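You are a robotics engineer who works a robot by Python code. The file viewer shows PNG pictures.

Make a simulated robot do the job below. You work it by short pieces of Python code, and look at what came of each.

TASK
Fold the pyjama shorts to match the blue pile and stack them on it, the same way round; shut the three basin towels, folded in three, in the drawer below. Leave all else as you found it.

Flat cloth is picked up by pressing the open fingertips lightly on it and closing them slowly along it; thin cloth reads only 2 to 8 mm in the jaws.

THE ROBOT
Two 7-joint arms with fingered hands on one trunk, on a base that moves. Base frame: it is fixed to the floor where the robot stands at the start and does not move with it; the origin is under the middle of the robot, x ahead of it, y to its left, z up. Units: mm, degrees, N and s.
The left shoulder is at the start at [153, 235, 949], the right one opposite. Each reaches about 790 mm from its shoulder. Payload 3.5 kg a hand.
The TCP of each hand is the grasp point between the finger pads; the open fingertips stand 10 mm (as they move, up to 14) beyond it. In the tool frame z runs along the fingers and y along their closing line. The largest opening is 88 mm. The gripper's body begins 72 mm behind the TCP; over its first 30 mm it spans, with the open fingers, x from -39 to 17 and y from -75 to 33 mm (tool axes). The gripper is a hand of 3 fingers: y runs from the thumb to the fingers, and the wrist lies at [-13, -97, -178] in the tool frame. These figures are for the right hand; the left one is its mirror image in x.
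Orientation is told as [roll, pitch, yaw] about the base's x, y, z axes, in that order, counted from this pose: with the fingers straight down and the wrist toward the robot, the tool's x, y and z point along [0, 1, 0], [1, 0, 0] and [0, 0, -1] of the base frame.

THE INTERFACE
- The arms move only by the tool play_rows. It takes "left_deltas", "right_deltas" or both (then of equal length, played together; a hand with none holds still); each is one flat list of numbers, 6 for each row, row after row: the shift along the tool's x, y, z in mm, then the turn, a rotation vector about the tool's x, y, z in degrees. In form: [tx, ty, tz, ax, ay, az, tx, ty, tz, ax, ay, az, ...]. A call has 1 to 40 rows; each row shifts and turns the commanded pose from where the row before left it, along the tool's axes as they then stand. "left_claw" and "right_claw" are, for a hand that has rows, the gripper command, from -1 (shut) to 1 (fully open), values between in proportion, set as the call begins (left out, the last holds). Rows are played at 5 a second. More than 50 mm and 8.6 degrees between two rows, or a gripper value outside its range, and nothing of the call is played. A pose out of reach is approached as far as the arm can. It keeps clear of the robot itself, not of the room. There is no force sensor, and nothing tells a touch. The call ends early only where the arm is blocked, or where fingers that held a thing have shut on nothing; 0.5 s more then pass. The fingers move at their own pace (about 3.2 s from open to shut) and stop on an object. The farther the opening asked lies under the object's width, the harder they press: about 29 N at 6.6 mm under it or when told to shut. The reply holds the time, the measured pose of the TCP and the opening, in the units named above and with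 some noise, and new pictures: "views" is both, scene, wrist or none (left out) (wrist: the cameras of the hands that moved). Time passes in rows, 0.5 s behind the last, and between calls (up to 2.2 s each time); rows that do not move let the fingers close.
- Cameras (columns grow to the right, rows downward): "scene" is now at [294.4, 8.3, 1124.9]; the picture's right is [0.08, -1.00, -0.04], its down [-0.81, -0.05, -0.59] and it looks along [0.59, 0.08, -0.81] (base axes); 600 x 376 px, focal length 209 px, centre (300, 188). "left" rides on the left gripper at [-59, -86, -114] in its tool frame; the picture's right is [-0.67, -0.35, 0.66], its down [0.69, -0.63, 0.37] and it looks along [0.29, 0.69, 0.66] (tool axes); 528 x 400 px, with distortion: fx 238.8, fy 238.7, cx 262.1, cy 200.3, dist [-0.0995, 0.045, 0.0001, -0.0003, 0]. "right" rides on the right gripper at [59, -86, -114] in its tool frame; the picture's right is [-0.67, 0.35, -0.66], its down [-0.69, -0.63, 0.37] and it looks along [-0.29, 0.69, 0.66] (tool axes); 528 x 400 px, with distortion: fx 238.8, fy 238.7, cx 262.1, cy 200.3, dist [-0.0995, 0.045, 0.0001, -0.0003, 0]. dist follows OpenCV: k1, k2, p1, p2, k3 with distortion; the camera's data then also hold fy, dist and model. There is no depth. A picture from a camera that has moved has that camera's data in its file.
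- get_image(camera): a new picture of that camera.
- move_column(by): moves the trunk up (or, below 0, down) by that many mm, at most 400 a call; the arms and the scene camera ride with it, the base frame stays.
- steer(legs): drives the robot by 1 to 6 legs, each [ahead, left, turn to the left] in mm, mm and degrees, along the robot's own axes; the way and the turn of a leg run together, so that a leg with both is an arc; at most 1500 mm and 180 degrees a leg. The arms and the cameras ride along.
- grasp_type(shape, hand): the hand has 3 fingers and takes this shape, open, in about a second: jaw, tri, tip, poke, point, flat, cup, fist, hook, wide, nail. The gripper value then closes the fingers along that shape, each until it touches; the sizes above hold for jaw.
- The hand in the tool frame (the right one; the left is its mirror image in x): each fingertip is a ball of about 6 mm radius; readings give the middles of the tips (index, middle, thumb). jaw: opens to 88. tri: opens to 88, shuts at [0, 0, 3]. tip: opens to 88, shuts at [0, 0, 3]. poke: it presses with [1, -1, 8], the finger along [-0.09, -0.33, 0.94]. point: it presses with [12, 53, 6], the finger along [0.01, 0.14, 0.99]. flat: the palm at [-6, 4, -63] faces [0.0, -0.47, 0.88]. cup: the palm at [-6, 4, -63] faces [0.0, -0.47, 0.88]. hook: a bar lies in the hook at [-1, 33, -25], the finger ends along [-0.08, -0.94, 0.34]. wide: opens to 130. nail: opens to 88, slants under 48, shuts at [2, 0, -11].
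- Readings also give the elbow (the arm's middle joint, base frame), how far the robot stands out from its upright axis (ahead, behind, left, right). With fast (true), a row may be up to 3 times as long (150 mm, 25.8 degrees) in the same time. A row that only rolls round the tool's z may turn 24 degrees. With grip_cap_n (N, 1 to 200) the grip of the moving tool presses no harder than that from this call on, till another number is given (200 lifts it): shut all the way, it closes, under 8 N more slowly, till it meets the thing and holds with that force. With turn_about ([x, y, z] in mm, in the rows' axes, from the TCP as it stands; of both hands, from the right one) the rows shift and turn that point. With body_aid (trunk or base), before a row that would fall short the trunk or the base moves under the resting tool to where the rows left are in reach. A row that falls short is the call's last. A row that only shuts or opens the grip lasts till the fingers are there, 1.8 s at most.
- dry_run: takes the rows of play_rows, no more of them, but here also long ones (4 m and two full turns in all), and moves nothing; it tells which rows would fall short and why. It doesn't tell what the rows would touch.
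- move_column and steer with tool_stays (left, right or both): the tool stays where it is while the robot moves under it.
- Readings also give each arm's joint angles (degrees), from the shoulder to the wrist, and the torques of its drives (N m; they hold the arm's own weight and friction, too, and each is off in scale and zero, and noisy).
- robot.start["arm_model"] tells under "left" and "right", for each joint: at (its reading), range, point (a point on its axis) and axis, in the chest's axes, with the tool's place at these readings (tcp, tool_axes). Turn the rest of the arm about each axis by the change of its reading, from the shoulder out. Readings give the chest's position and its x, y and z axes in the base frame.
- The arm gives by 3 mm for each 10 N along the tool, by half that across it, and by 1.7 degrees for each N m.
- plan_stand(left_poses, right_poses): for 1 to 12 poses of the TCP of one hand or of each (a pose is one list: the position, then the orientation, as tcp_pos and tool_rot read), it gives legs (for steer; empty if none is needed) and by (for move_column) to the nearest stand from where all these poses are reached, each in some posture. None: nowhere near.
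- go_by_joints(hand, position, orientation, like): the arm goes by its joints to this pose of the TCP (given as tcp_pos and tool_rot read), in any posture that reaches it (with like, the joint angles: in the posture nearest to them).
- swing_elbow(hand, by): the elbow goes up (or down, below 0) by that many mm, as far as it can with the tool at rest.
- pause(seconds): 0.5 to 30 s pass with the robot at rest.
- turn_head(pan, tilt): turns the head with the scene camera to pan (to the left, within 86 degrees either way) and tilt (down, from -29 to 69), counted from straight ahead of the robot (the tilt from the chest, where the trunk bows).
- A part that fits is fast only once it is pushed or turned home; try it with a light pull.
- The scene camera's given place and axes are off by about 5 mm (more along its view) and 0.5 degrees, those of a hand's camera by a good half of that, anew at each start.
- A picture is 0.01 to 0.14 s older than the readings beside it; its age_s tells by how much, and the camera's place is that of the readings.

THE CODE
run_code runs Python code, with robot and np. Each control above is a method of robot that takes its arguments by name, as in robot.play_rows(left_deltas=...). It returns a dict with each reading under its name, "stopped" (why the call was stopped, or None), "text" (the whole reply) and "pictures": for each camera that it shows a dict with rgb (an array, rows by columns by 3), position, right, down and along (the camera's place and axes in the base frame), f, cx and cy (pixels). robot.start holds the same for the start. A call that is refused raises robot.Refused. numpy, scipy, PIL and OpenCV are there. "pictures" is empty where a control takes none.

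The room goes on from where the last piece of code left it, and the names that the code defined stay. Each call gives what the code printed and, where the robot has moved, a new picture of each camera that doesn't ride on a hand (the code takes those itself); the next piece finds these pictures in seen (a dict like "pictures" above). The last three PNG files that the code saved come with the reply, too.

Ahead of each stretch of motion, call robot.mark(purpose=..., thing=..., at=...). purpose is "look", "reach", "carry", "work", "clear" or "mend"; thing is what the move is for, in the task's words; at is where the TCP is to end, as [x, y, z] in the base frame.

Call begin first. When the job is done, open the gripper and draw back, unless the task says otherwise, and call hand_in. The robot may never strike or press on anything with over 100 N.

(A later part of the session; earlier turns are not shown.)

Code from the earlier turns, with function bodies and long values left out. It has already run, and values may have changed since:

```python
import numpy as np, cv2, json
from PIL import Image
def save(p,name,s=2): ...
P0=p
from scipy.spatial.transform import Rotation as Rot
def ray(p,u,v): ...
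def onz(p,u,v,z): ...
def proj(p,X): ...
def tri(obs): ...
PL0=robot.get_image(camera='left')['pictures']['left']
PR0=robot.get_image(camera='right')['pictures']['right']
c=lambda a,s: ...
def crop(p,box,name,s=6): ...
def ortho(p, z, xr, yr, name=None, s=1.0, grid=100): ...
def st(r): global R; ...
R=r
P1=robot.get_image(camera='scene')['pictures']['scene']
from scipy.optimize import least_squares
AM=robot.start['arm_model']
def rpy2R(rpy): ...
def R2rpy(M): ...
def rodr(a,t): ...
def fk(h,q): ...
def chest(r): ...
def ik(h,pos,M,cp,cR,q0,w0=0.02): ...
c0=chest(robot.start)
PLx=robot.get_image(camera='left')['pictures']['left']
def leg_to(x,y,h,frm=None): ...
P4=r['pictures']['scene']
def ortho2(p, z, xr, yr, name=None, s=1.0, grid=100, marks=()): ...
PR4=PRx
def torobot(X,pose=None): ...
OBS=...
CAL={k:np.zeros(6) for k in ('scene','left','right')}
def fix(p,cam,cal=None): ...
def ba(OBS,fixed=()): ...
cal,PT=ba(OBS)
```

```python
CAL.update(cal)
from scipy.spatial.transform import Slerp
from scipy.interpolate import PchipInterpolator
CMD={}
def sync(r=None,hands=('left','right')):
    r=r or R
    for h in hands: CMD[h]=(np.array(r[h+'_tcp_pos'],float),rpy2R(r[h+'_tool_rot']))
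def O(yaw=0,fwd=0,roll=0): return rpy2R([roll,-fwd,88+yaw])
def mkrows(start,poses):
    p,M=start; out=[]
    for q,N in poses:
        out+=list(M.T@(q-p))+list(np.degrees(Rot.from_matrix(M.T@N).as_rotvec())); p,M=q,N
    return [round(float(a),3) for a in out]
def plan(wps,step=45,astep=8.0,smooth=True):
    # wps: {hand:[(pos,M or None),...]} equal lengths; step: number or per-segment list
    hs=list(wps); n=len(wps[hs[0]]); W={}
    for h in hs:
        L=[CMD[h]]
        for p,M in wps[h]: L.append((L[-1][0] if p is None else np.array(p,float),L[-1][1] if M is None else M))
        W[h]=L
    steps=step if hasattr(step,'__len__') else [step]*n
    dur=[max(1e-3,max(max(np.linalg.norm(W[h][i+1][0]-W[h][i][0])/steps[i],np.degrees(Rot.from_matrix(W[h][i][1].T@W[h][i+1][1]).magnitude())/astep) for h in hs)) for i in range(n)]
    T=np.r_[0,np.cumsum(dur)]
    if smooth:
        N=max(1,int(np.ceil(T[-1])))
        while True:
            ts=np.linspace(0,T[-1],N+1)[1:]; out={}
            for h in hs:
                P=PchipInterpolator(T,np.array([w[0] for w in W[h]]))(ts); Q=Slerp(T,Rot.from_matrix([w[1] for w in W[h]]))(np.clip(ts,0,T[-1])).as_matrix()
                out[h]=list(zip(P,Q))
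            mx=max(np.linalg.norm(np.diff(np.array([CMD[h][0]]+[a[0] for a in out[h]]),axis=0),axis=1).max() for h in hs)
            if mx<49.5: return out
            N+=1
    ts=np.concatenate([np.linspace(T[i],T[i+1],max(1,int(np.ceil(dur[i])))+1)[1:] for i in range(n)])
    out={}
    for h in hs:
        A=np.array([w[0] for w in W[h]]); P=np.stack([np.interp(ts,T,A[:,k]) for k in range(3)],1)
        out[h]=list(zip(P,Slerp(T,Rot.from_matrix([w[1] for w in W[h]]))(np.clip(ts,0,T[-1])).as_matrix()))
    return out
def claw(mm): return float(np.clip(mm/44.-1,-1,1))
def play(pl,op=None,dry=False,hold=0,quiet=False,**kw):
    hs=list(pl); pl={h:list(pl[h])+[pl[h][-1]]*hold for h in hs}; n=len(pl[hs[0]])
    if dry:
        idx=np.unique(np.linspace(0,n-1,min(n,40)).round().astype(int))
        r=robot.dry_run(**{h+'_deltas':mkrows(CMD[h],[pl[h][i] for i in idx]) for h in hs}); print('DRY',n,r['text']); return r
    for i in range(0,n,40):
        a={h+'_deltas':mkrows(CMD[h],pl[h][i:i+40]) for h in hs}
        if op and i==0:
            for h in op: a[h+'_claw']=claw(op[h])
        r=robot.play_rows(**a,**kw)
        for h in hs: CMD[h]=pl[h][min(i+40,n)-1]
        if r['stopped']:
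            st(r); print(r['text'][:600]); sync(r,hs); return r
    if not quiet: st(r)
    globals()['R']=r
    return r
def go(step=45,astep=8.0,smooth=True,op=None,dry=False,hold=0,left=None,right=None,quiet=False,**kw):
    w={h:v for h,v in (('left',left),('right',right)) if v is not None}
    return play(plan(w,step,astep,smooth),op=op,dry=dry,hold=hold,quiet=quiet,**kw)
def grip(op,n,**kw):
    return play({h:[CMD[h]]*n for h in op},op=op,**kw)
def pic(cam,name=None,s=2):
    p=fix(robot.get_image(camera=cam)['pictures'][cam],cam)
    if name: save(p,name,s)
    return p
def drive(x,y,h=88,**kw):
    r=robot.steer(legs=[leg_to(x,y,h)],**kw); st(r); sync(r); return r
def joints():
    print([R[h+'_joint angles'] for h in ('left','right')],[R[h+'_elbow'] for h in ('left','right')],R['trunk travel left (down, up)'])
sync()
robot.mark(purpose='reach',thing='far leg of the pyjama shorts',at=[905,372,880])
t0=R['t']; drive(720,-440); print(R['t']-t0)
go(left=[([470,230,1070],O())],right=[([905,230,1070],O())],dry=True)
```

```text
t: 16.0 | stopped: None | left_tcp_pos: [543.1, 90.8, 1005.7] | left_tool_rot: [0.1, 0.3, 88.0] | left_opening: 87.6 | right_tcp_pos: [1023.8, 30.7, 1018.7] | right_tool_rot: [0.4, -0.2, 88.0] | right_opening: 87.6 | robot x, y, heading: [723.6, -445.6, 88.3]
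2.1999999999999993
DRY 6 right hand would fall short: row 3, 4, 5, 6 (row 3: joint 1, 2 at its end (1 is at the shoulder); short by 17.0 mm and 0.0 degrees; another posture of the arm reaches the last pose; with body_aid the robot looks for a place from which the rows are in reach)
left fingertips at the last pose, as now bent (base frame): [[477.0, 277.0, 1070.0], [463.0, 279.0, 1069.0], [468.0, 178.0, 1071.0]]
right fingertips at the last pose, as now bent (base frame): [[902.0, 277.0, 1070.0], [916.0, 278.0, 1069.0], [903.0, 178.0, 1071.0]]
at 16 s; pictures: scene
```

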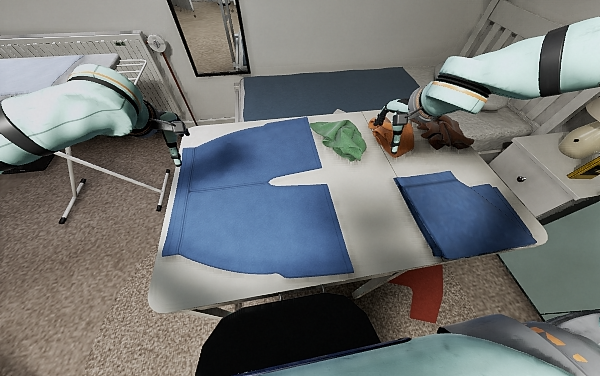

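```python
P5=pic('scene')
rng=np.random.default_rng(0)
def families(h,pos,M,cp,cR,n=60):
    lo,hi=np.array(AM[h]['range']).T; out=[]
    for k in range(n):
        qq,e=ik(h,pos,M,cp,cR,rng.uniform(lo,hi),w0=1e-4)
        if e<1:
            el=cp+cR@fk(h,qq)[2][3]; out.append((np.min(np.minimum(qq-lo,hi-qq)[[0,1,2,4,5,6]]),qq.round(),el.round()))
    out.sort(key=lambda a:a[2][2]); return out
for m,qq,el in families('left',[650,200,800],rpy2R([0,0,0]),*c0,n=45): print(round(m),qq,el)
```

```text
20 [  68.   19.    5.  104.   67. -144.   71.] [382. 274. 755.]
20 [  68.   19.    5.  104.   67. -144.   71.] [382. 275. 755.]
24 [  67.   26.   -1.  104.   72. -140.   76.] [383. 306. 766.]
14 [ 76.  -9.  31. 105. 105. 137. 110.] [373. 136. 767.]
17 [ 68.  28.  -3. 104. 147. 139. 150.] [384. 315. 770.]
9 [  80.  -14.   38.  105.   19. -132.   24.] [371. 109. 781.]
31 [  68.   35.   -9.  104.   77. -133.   80.] [384. 345. 787.]
36 [  69.   41.  -14.  105.   79. -128.   82.] [384. 367. 804.]
2 [ 88. -21.  51. 106. 100. 122. 105.] [367.  71. 811.]
2 [ 88. -21.  51. 106. 100. 122. 105.] [367.  71. 811.]
40 [  71.   45.  -18.  105.   81. -124.   83.] [384. 381. 819.]
44 [  72.   48.  -22.  105.   82. -120.   84.] [383. 393. 832.]
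2 [  80.   60.  -38.  105. -162.  105. -161.] [381. 425. 890.]
69 [ 88.  67. -51. 106.  86. -95.  87.] [378. 436. 932.]
70 [ 89.  67. -52. 106.  86. -94.  87.] [378. 437. 936.]
72 [ 91.  68. -55. 106.  86. -92.  87.] [378. 438. 943.]
72 [ 91.  68. -56. 106.  86. -92.  87.] [378. 438. 945.]
19 [  97.   70.  -64.  106. -145.   87. -143.] [377. 439. 966.]
69 [101.  72. -70. 106.  86. -83.  88.] [376. 439. 981.]
52 [118.  73. -92. 106.  86. -71.  89.] [ 373.  430. 1032.]
37 [ 131.   72. -110.  106. -126.   61. -124.] [ 370.  415. 1069.]
37 [ 131.   72. -110.  106. -126.   61. -124.] [ 370.  414. 1070.]
4 [153. -13. 143. 105.  94.  56.  96.] [ 353.   31. 1076.]
2 [154. -12. 145. 105. -57. -54. -55.] [ 353.   35. 1083.]
2 [154. -12. 145. 105. -57. -54. -55.] [ 353.   35. 1083.]
19 [ 143.   67. -128.  106.   87.  -49.   90.] [ 368.  389. 1109.]
14 [ 147.   65. -133.  105. -117.   46. -113.] [ 367.  379. 1121.]
2 [ 154.   59. -145.  105.   87.  -35.   91.] [ 365.  348. 1148.]
2 [ 154.   59. -145.  105. -111.   35. -107.] [ 365.  348. 1148.]
at 16 s; pictures: none, as the robot has not moved
```

```python
robot.mark(purpose='reach',thing='far hem corner of the pyjama shorts',at=[905,200,1070])
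try:
    r=robot.go_by_joints(hand='right',position=[905,200,1070],orientation=[0,0,88],like=[85,65,-55,80,86,-95,88]); st(r); sync(r,['right']); joints()
except robot.Refused as e: print(e)
```

```text
t: 20.8 | stopped: None | left_tcp_pos: [543.0, 90.2, 1006.0] | left_tool_rot: [0.1, 0.3, 88.0] | left_opening: 87.6 | right_tcp_pos: [905.2, 200.4, 1070.0] | right_tool_rot: [-0.1, 0.0, 87.8] | right_opening: 87.6 | robot x, y, heading: [723.7, -445.8, 88.3]
[[75.1, 67.4, -58.0, 116.5, 85.7, -93.8, 95.4], [93.3, 51.8, -66.7, 80.3, 92.1, -87.4, 76.8]] [[276.0, -148.0, 1167.0], [1101.0, -116.0, 1210.0]] [-237.0, 218.0]
at 21 s; pictures: scene
```

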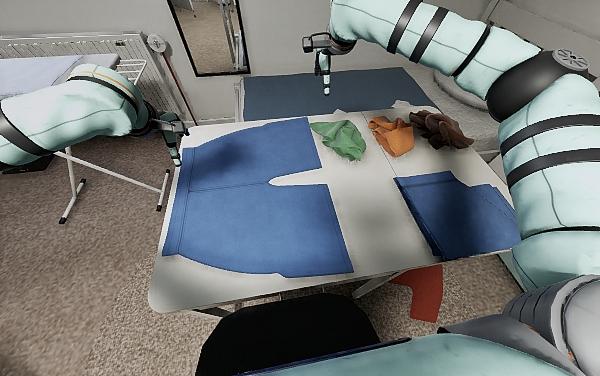

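```python
robot.mark(purpose='reach',thing='far waist corner of the pyjama shorts',at=[470,200,890])
go(left=[([472,200,1070],O())],op={'left':60})
r=robot.move_column(by=-180); st(r); sync(r); joints(); print(r['chest position'],r['chest axes'])
go(left=[([470,275,840],O())],right=[([903,368,840],O())],dry=True)
PL=pic('left','left.png'); PR=pic('right','right.png')
```

```text
t: 22.9 | stopped: None | left_tcp_pos: [472.6, 198.6, 1072.2] | left_tool_rot: [-0.2, 0.0, 87.9] | left_opening: 60.8 | right_tcp_pos: [905.1, 200.5, 1069.9] | right_tool_rot: [-0.1, 0.0, 87.8] | right_opening: 87.6 | robot x, y, heading: [723.7, -445.8, 88.3]
t: 25.8 | stopped: None | left_tcp_pos: [472.7, 196.8, 895.3] | left_tool_rot: [-0.2, -0.1, 87.9] | left_opening: 60.8 | right_tcp_pos: [905.1, 198.1, 892.8] | right_tool_rot: [-0.1, -0.4, 87.9] | right_opening: 87.6 | robot x, y, heading: [723.7, -445.8, 88.3]
[[92.7, 80.6, -44.1, 106.7, 102.6, -98.8, 78.5], [106.6, 65.8, -57.6, 103.5, 99.6, -104.1, 93.7]] [[257.0, -92.0, 987.0], [1145.0, -60.0, 1000.0]] [-57.0, 398.0]
[723.6, -346.7, 956.8] [[0.0308, 0.9141, -0.4042], [-0.9994, 0.0336, -0.0003], [0.0133, 0.404, 0.9147]]
DRY 4 every row is in reach
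left fingertips at the last pose, as now bent (base frame): [[475.0, 312.0, 834.0], [461.0, 313.0, 834.0], [468.0, 239.0, 834.0]]
right fingertips at the last pose, as now bent (base frame): [[899.0, 419.0, 834.0], [913.0, 419.0, 833.0], [901.0, 320.0, 835.0]]
at 26 s; pictures: scene, left.png, right.png
```

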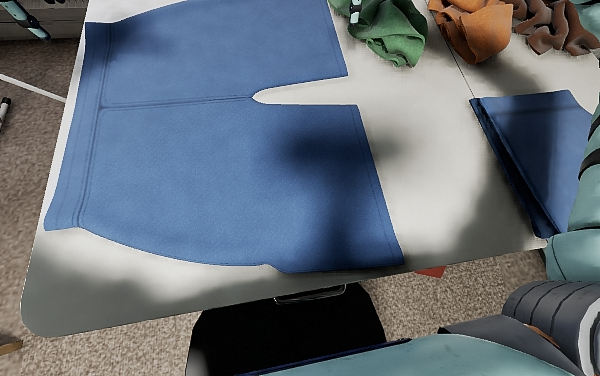

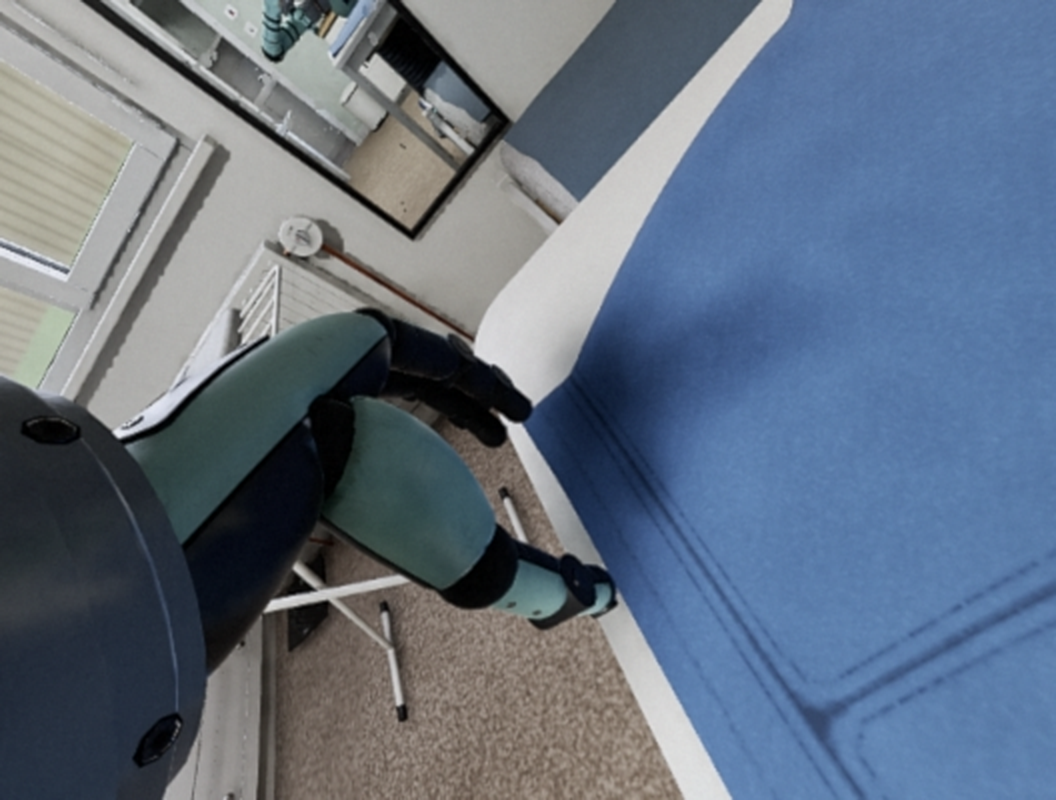

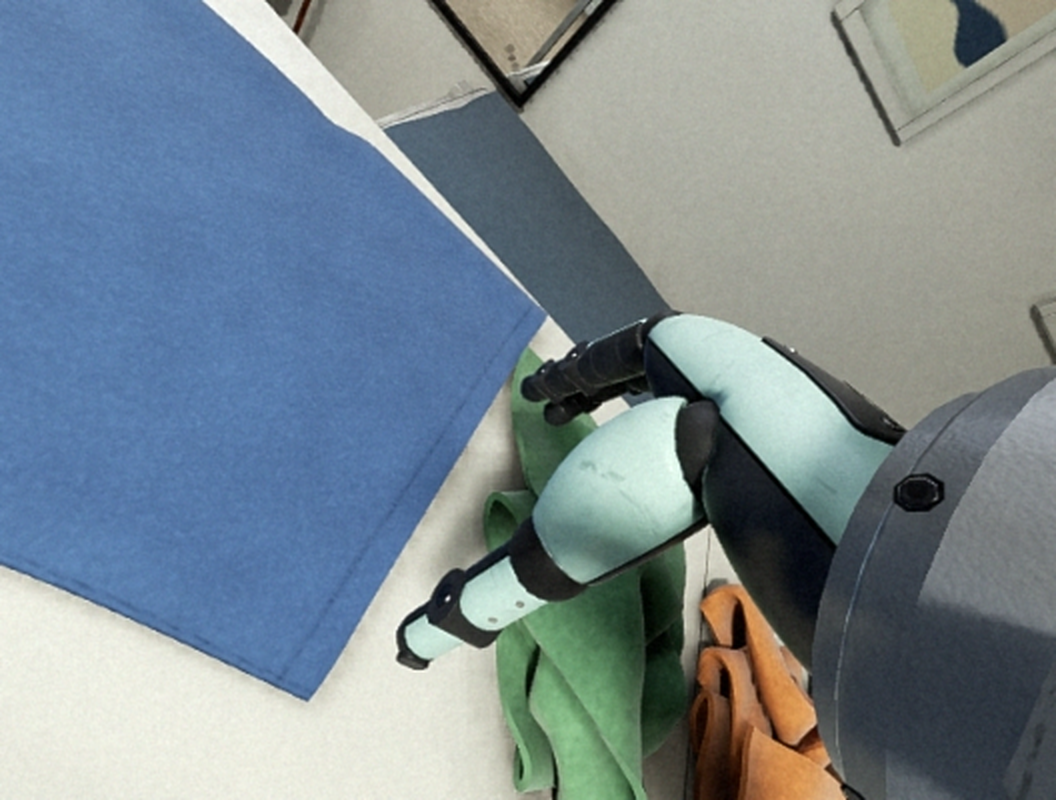

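```python
def unfix(cam): return robot.get_image(camera=cam)['pictures'][cam]
PLr=unfix('left'); PRr=unfix('right'); P6r=unfix('scene')
OBS['H'].append((PRr,'right',546,316,2)); OBS['E'].append((PRr,'right',311,700,2)); OBS['A'].append((PLr,'left',822,718,2))
OBS['E'].append((P6r,'scene',347,75,1)); OBS['D'].append((P6r,'scene',358,104.5,1)); OBS['A'].append((P6r,'scene',100,108,1)); OBS['C'].append((P6r,'scene',404.5,263,1)); OBS['F'].append((P6r,'scene',43,230,1)); OBS['G'].append((P6r,'scene',85,22,1))
cal,PT=ba(OBS); CAL.update(cal); print(cal); print(PT)
PL=fix(PLr,'left'); PR=fix(PRr,'right')
ortho2(PL,803,(400,700),(50,450),'a.png',s=2,grid=50); ortho2(PR,803,(700,1000),(50,450),'b.png',s=2,grid=50)
Image.fromarray(np.hstack([np.array(Image.open('a.png')),np.array(Image.open('b.png'))])).save('top.png')
import os; os.remove('a.png'); os.remove('b.png')
```

```text
rms 0.6014111373314255
{'scene': array([-0.43,  4.03, -8.89, -0.12, -0.1 , -0.03]), 'left': array([ 0.4 , -0.12, -2.81, -0.19,  0.03, -0.11]), 'right': array([ 0.76,  0.62, -0.42,  0.1 ,  0.2 , -0.25])}
{'A': array([480.7, 112.3, 804.1]), 'B': array([728.4, 103.7, 802. ]), 'C': array([ 908.5, -217.6,  804.9]), 'D': array([916.1,  61.9, 802.6]), 'E': array([917.5, 133.6, 802.7]), 'F': array([431.9, -82.4, 807.8]), 'G': array([445.5, 307.2, 812.9]), 'H': array([925.3, 407.6, 807.6]), 'N': array([ 721. , -181.9,  799.2])}
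at 26 s; pictures: top.png
```

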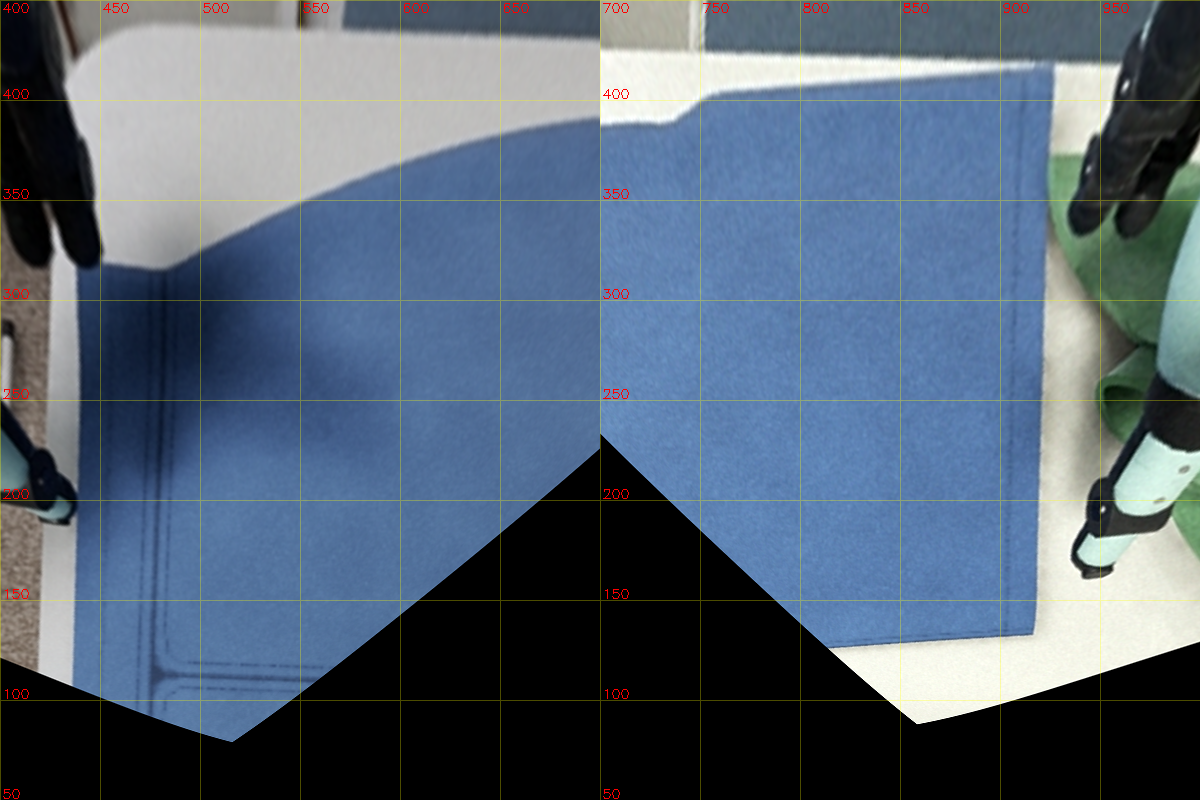

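```python
robot.mark(purpose='reach',thing='far corners of the pyjama shorts',at=[900,365,812])
go(left=[([463,262,850],O()),([463,267,826],None),([463,267,812],None)],right=[([900,355,850],O()),([900,365,826],None),([900,365,812],None)],step=[35,15,6],op={'left':60,'right':60},hold=2)
print(R['left_fingertips'],R['right_fingertips'],R['left_joint torques'],R['right_joint torques'])
def wr(name='w.png',s=1.6):
    global PL,PR
    PL=pic('left'); PR=pic('right')
    im=Image.fromarray(np.hstack([PL['rgb'],PR['rgb']]).astype(np.uint8)); im.resize((int(im.width*s),int(im.height*s)),Image.LANCZOS).save(name)
wr()
```

```text
t: 28.2 | stopped: None | left_tcp_pos: [462.8, 267.9, 811.7] | left_tool_rot: [0.2, 0.1, 87.9] | left_opening: 60.6 | right_tcp_pos: [898.9, 366.7, 810.5] | right_tool_rot: [-0.2, 0.0, 87.9] | right_opening: 60.8 | robot x, y, heading: [723.7, -445.7, 88.3]
[[-4.9, 35.4, 2.3], [8.5, 35.9, 2.4], [-1.1, -37.4, 3.0]] [[5.1, 35.8, 3.6], [-9.4, 35.3, 3.3], [-0.7, -35.6, 3.4]] [9.1, 4.61, 3.71, 0.43, 0.34, 0.02, -0.09] [14.26, 3.16, 2.89, 0.89, 0.24, -0.11, 0.01]
at 28 s; pictures: scene, w.png
```

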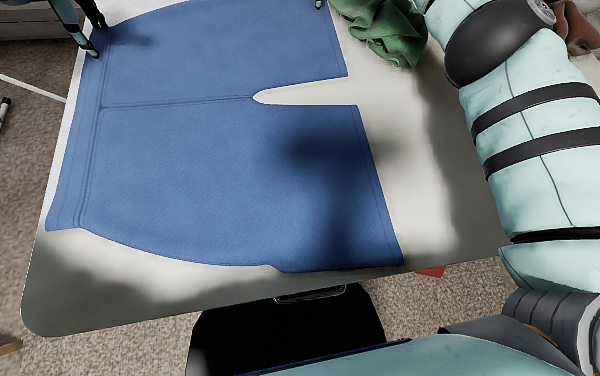

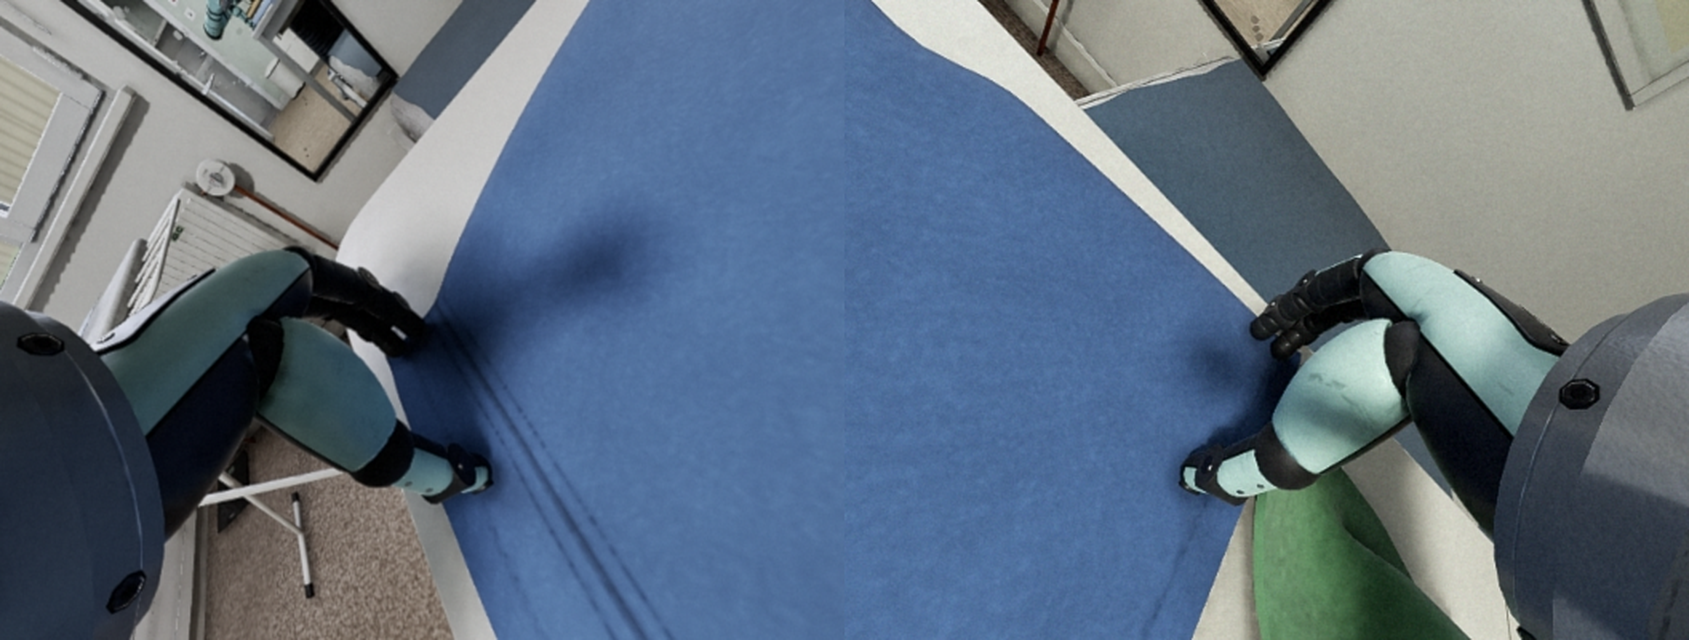

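```python
robot.mark(purpose='reach',thing='far corners of the pyjama shorts',at=[900,365,811])
def tips(): print('tips',R['left_fingertips'],R['right_fingertips'])
go(left=[(CMD['left'][0]+[0,0,-1],None)],right=[(CMD['right'][0]+[0,0,-1],None)],step=0.1,op={'left':0,'right':0},hold=1)
tips(); wr()
```

```text
t: 33.6 | stopped: None | left_tcp_pos: [463.5, 268.0, 812.1] | left_tool_rot: [0.1, 0.1, 87.9] | left_opening: 0.0 | right_tcp_pos: [898.4, 366.0, 810.7] | right_tool_rot: [0.0, 0.2, 87.9] | right_opening: 0.0 | robot x, y, heading: [723.7, -445.8, 88.3]
tips [[-5.1, -1.1, 2.2], [9.3, -1.3, 2.5], [-0.7, -13.5, 2.7]] [[5.0, -0.2, 2.9], [-9.3, -0.6, 2.9], [0.8, -12.6, 2.5]]
at 34 s; pictures: scene, w.png
```

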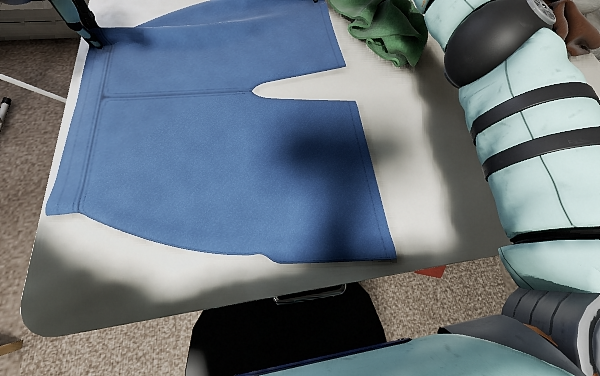

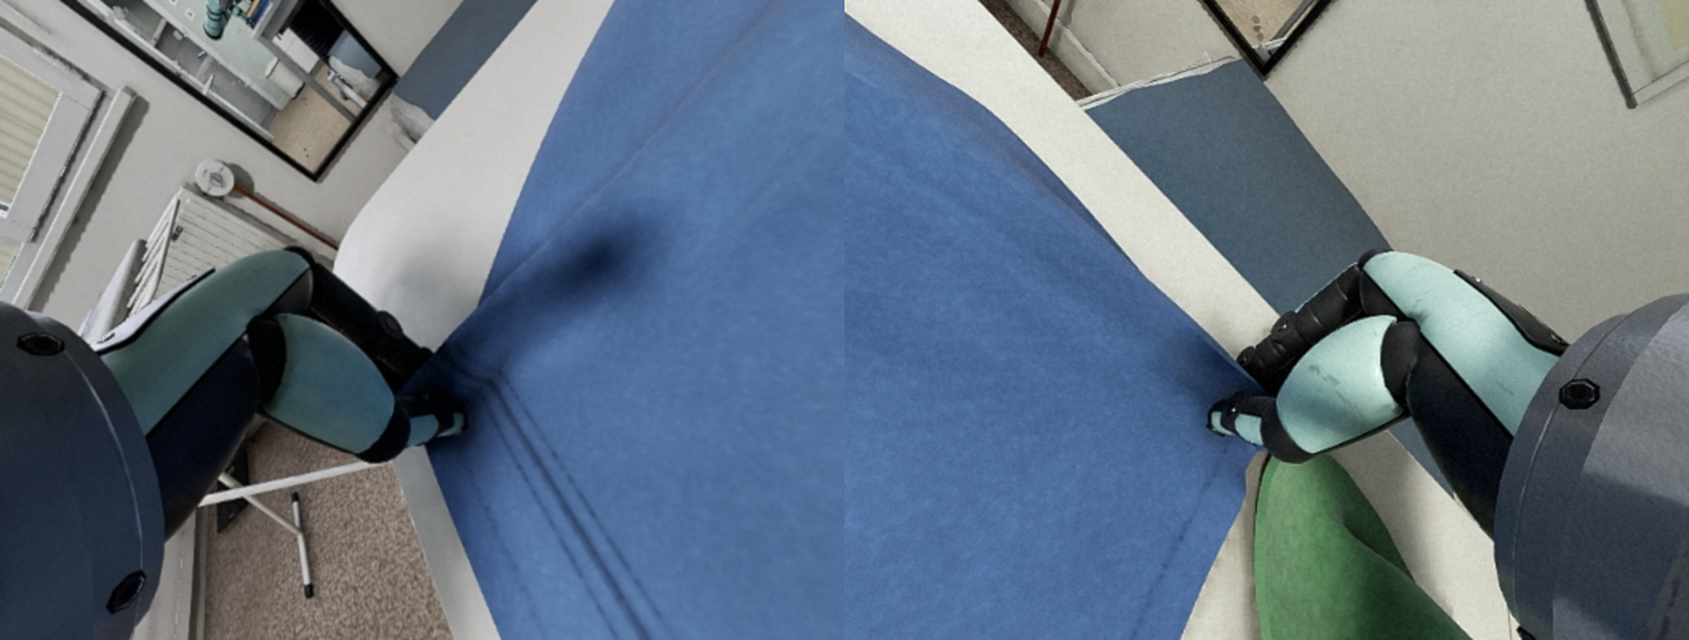

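```python
PS=pic('scene')
for n,(u,v) in dict(F=(45.5,214),C=(397.5,259),A=(104,96),B=(251,91),D=(355,101),E=(345,66)).items(): print(n,onz(PS,u,v,804).round(),PT[n])
robot.mark(purpose='work',thing='fold the far leg of the pyjama shorts over the near leg',at=[898,345,875])
go(left=[([463,255,850],None)],right=[([898,345,875],None)],step=15)
tips(); wr()
```

```text
F [427. -59. 804.] [431.9 -82.4 807.8]
C [ 900. -211.  804.] [ 908.5 -217.6  804.9]
A [485. 136. 804.] [480.7 112.3 804.1]
B [729. 116. 804.] [728.4 103.7 802. ]
D [915.  69. 804.] [916.1  61.9 802.6]
E [918. 154. 804.] [917.5 133.6 802.7]
t: 35.1 | stopped: None | left_tcp_pos: [462.8, 256.8, 847.0] | left_tool_rot: [0.2, 0.2, 87.9] | left_opening: 0.0 | right_tcp_pos: [896.8, 347.1, 872.1] | right_tool_rot: [-0.2, 0.2, 87.9] | right_opening: 0.0 | robot x, y, heading: [723.7, -445.8, 88.3]
tips [[-5.1, -1.1, 2.2], [8.4, 0.2, 4.3], [-0.7, -13.5, 2.7]] [[5.0, -0.2, 2.9], [-9.3, -0.6, 2.9], [0.8, -12.6, 2.5]]
at 35 s; pictures: scene, w.png
```

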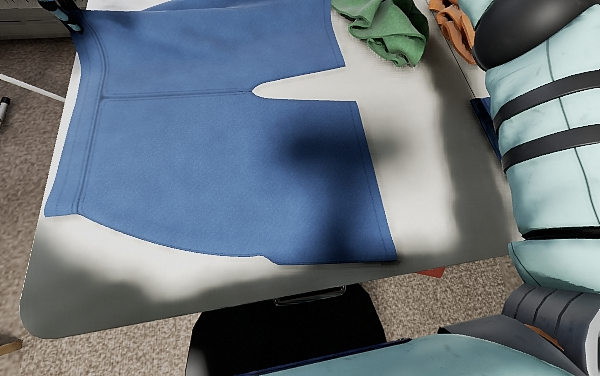

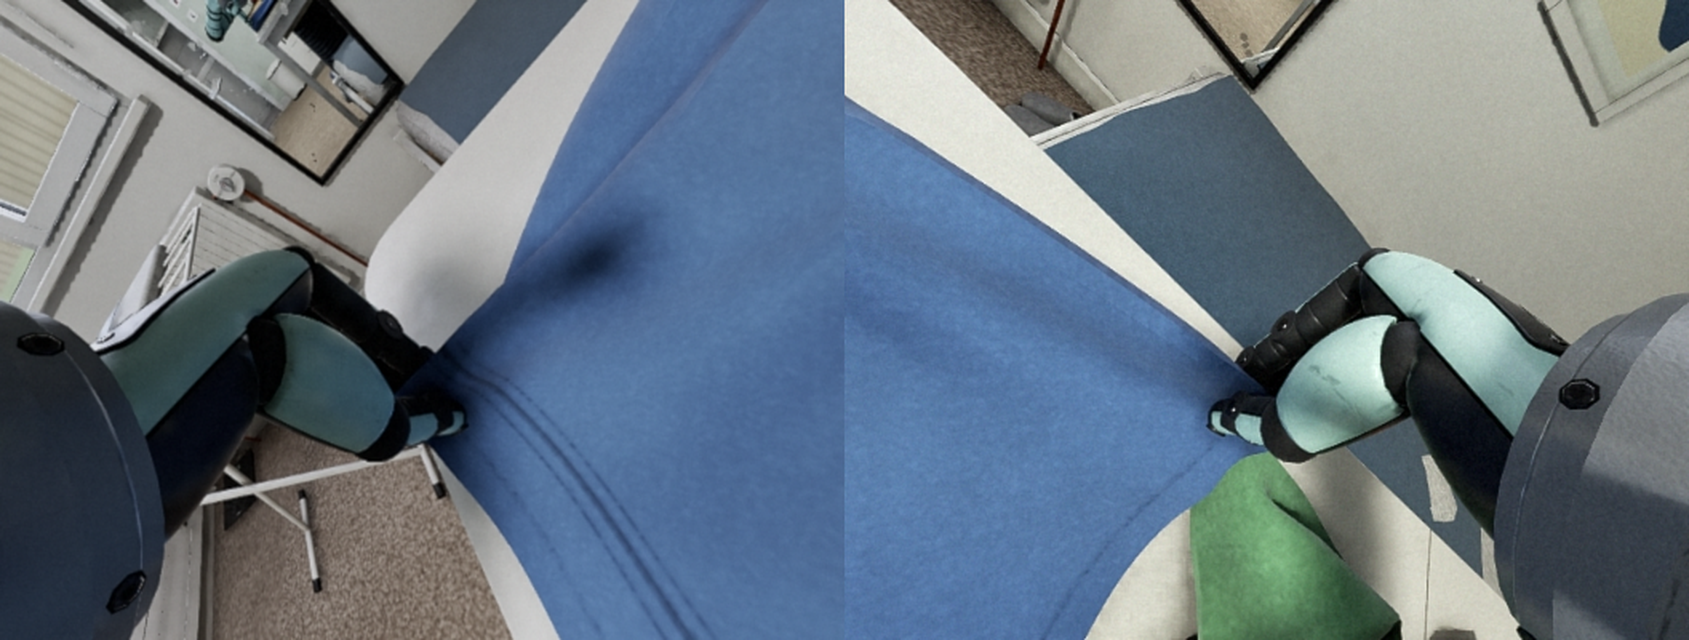

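```python
robot.mark(purpose='work',thing='fold the far leg of the pyjama shorts over the near leg',at=[878,-150,835])
go(left=[([462,238,878],O(fwd=4)),([461,218,896],O(fwd=8))],right=[([895,300,945],O(fwd=4)),([888,232,1000],O(fwd=8))],step=28)
x,y,h=R['robot x, y, heading']; drive(x-7,y-160,88)
r=robot.move_column(by=90,tool_stays='both'); st(r); sync(r); joints()
wr(); 
go(left=[([455,30,875],O(fwd=18)),([452,10,838],O(fwd=25))],right=[([878,-70,945],O(fwd=18)),([877,-145,838],O(fwd=25))],dry=True)
```

```text
t: 37.3 | stopped: None | left_tcp_pos: [460.9, 219.4, 893.4] | left_tool_rot: [0.4, -7.7, 88.1] | left_opening: 0.0 | right_tcp_pos: [888.5, 234.3, 996.8] | right_tool_rot: [-0.1, -7.6, 88.0] | right_opening: 0.0 | robot x, y, heading: [723.7, -445.8, 88.3]
t: 39.2 | stopped: None | left_tcp_pos: [457.3, 59.6, 894.2] | left_tool_rot: [0.3, -8.0, 87.8] | left_opening: 0.0 | right_tcp_pos: [884.1, 72.4, 998.6] | right_tool_rot: [-0.1, -7.6, 87.7] | right_opening: 0.0 | robot x, y, heading: [712.1, -597.8, 87.6]
t: 41.2 | stopped: None | left_tcp_pos: [457.4, 60.9, 891.7] | left_tool_rot: [0.3, -7.8, 87.7] | left_opening: 0.0 | right_tcp_pos: [884.0, 74.3, 995.9] | right_tool_rot: [-0.1, -7.3, 87.6] | right_opening: 0.0 | robot x, y, heading: [712.1, -597.7, 87.6]
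[[70.8, 69.8, -48.6, 98.8, 72.9, -74.6, 70.5], [96.9, 53.0, -58.6, 86.9, 83.9, -92.4, 82.9]] [[259.0, -284.0, 1036.0], [1097.0, -240.0, 1096.0]] [-147.0, 307.0]
DRY 7 every row is in reach
left fingertips at the last pose, as now bent (base frame): [[457.0, 9.0, 837.0], [443.0, 12.0, 835.0], [452.0, -2.0, 830.0]]
right fingertips at the last pose, as now bent (base frame): [[873.0, -143.0, 836.0], [887.0, -145.0, 836.0], [876.0, -155.0, 831.0]]
at 42 s; pictures: scene, w.png
```

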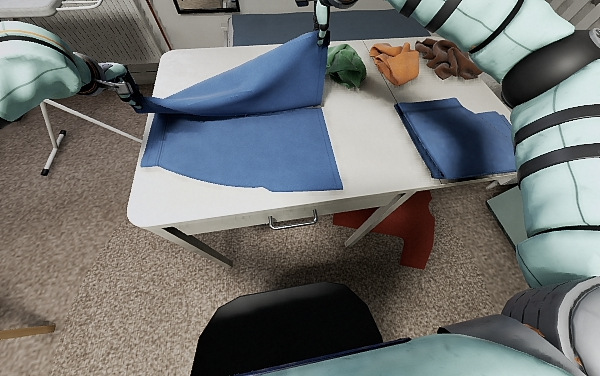

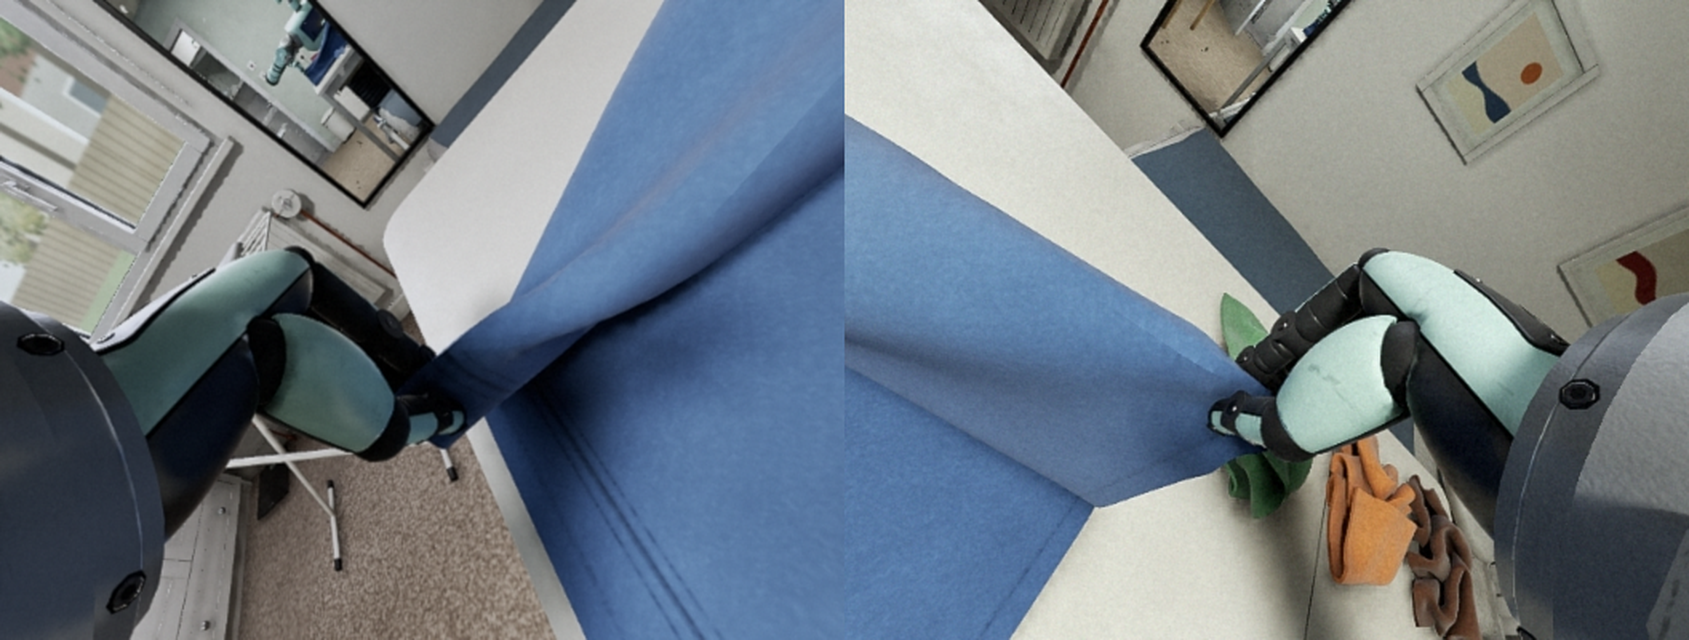

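```python
PS=pic('scene')
for n,(u,v) in dict(F=(140,167),C=(343,189),D=(321,107)).items(): print(n,onz(PS,u,v,804).round(),PT[n])
print(onz(PR,1096/1.6-528,506/1.6,804))
go(left=[([455,42,880],O(fwd=13)),([453,25,858],O(fwd=19)),([452,16,832],O(fwd=25))],right=[([880,-15,965],O(fwd=13)),([878,-90,903],O(fwd=19)),([878,-130,832],O(fwd=25))],step=24)
wr(); PS=pic('scene'); crop(PS,(90,40,400,240),'crop.png',5)
```

```text
F [428. -61. 804.] [431.9 -82.4 807.8]
C [ 899. -210.  804.] [ 908.5 -217.6  804.9]
D [916.  70. 804.] [916.1  61.9 802.6]
[914.64  71.71 804.  ]
t: 45.1 | stopped: None | left_tcp_pos: [453.3, 15.0, 833.7] | left_tool_rot: [-0.3, -25.0, 88.0] | left_opening: 0.0 | right_tcp_pos: [878.0, -130.2, 832.6] | right_tool_rot: [-0.1, -25.1, 88.0] | right_opening: 0.0 | robot x, y, heading: [712.1, -597.7, 87.6]
at 45 s; pictures: scene, w.png, crop.png
```

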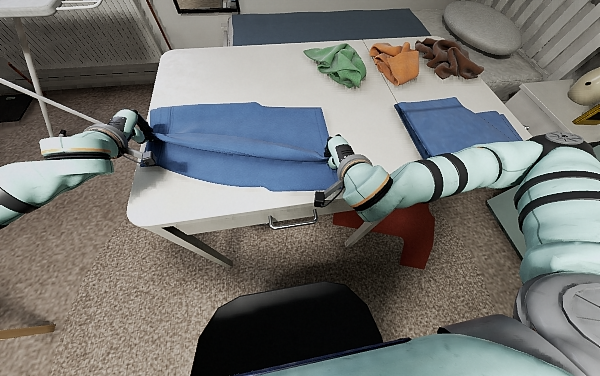

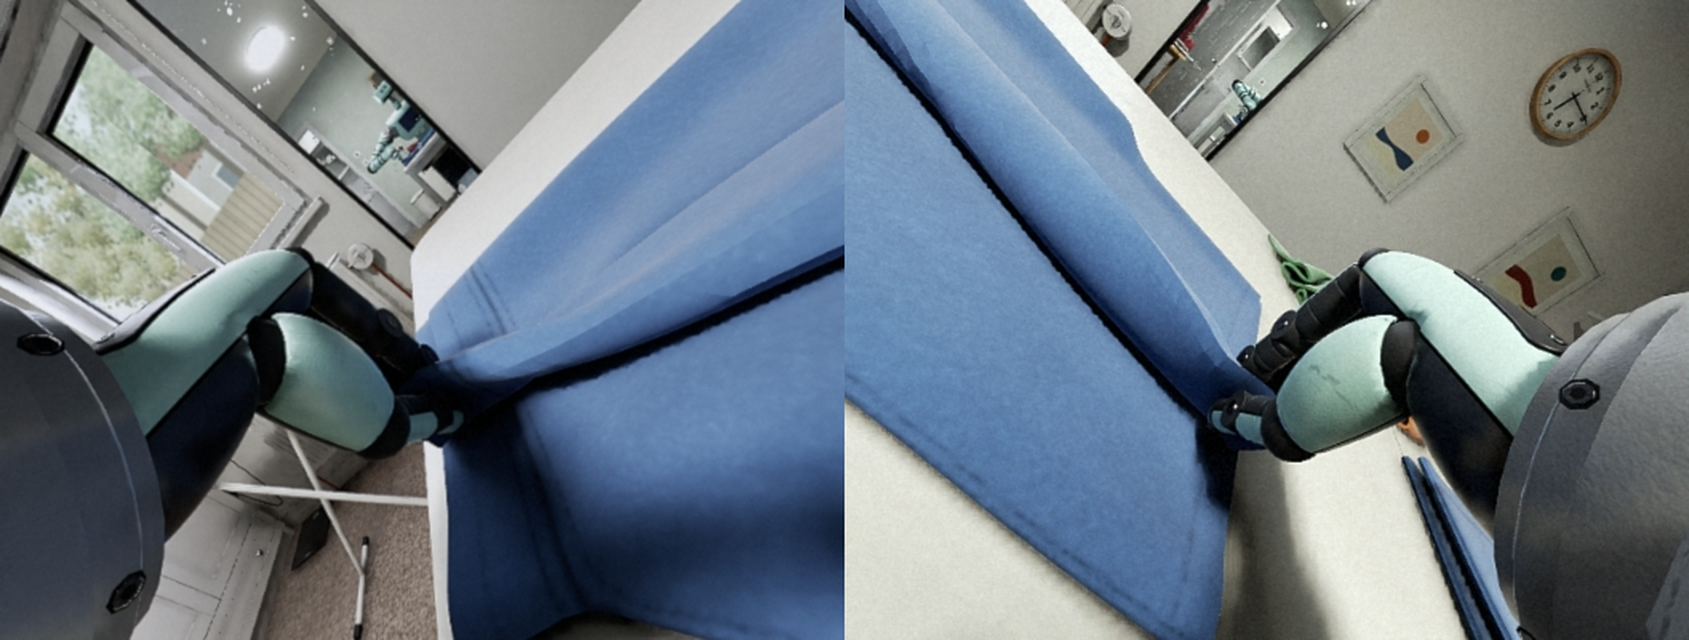

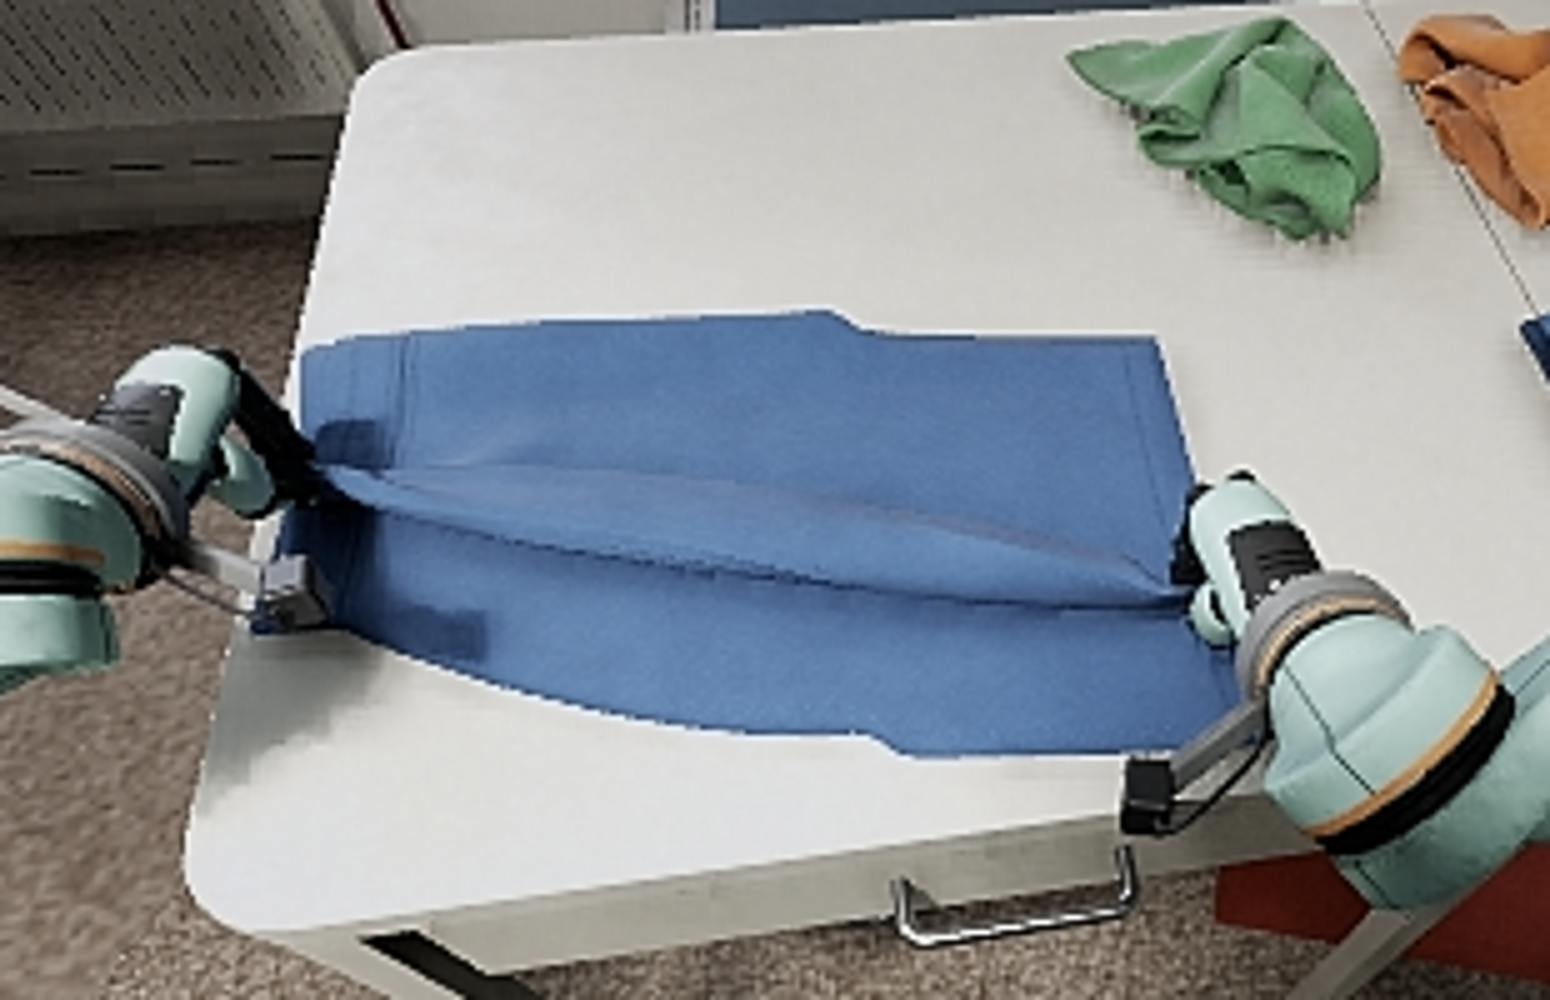

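```python
robot.mark(purpose='clear',thing='far leg of the pyjama shorts',at=[878,-150,834])
go(left=[([451,2,834],O(fwd=20))],right=[([877,-145,834],O(fwd=20))],step=2,op={'left':50,'right':50},hold=1)
wr(); PS=pic('scene'); crop(PS,(90,40,400,240),'crop.png',5)
```

```text
t: 47.2 | stopped: None | left_tcp_pos: [450.7, 2.0, 835.6] | left_tool_rot: [0.0, -20.0, 87.9] | left_opening: 50.3 | right_tcp_pos: [877.3, -144.8, 834.5] | right_tool_rot: [0.2, -20.4, 87.9] | right_opening: 50.0 | robot x, y, heading: [712.1, -597.7, 87.6]
at 47 s; pictures: scene, w.png, crop.png
```

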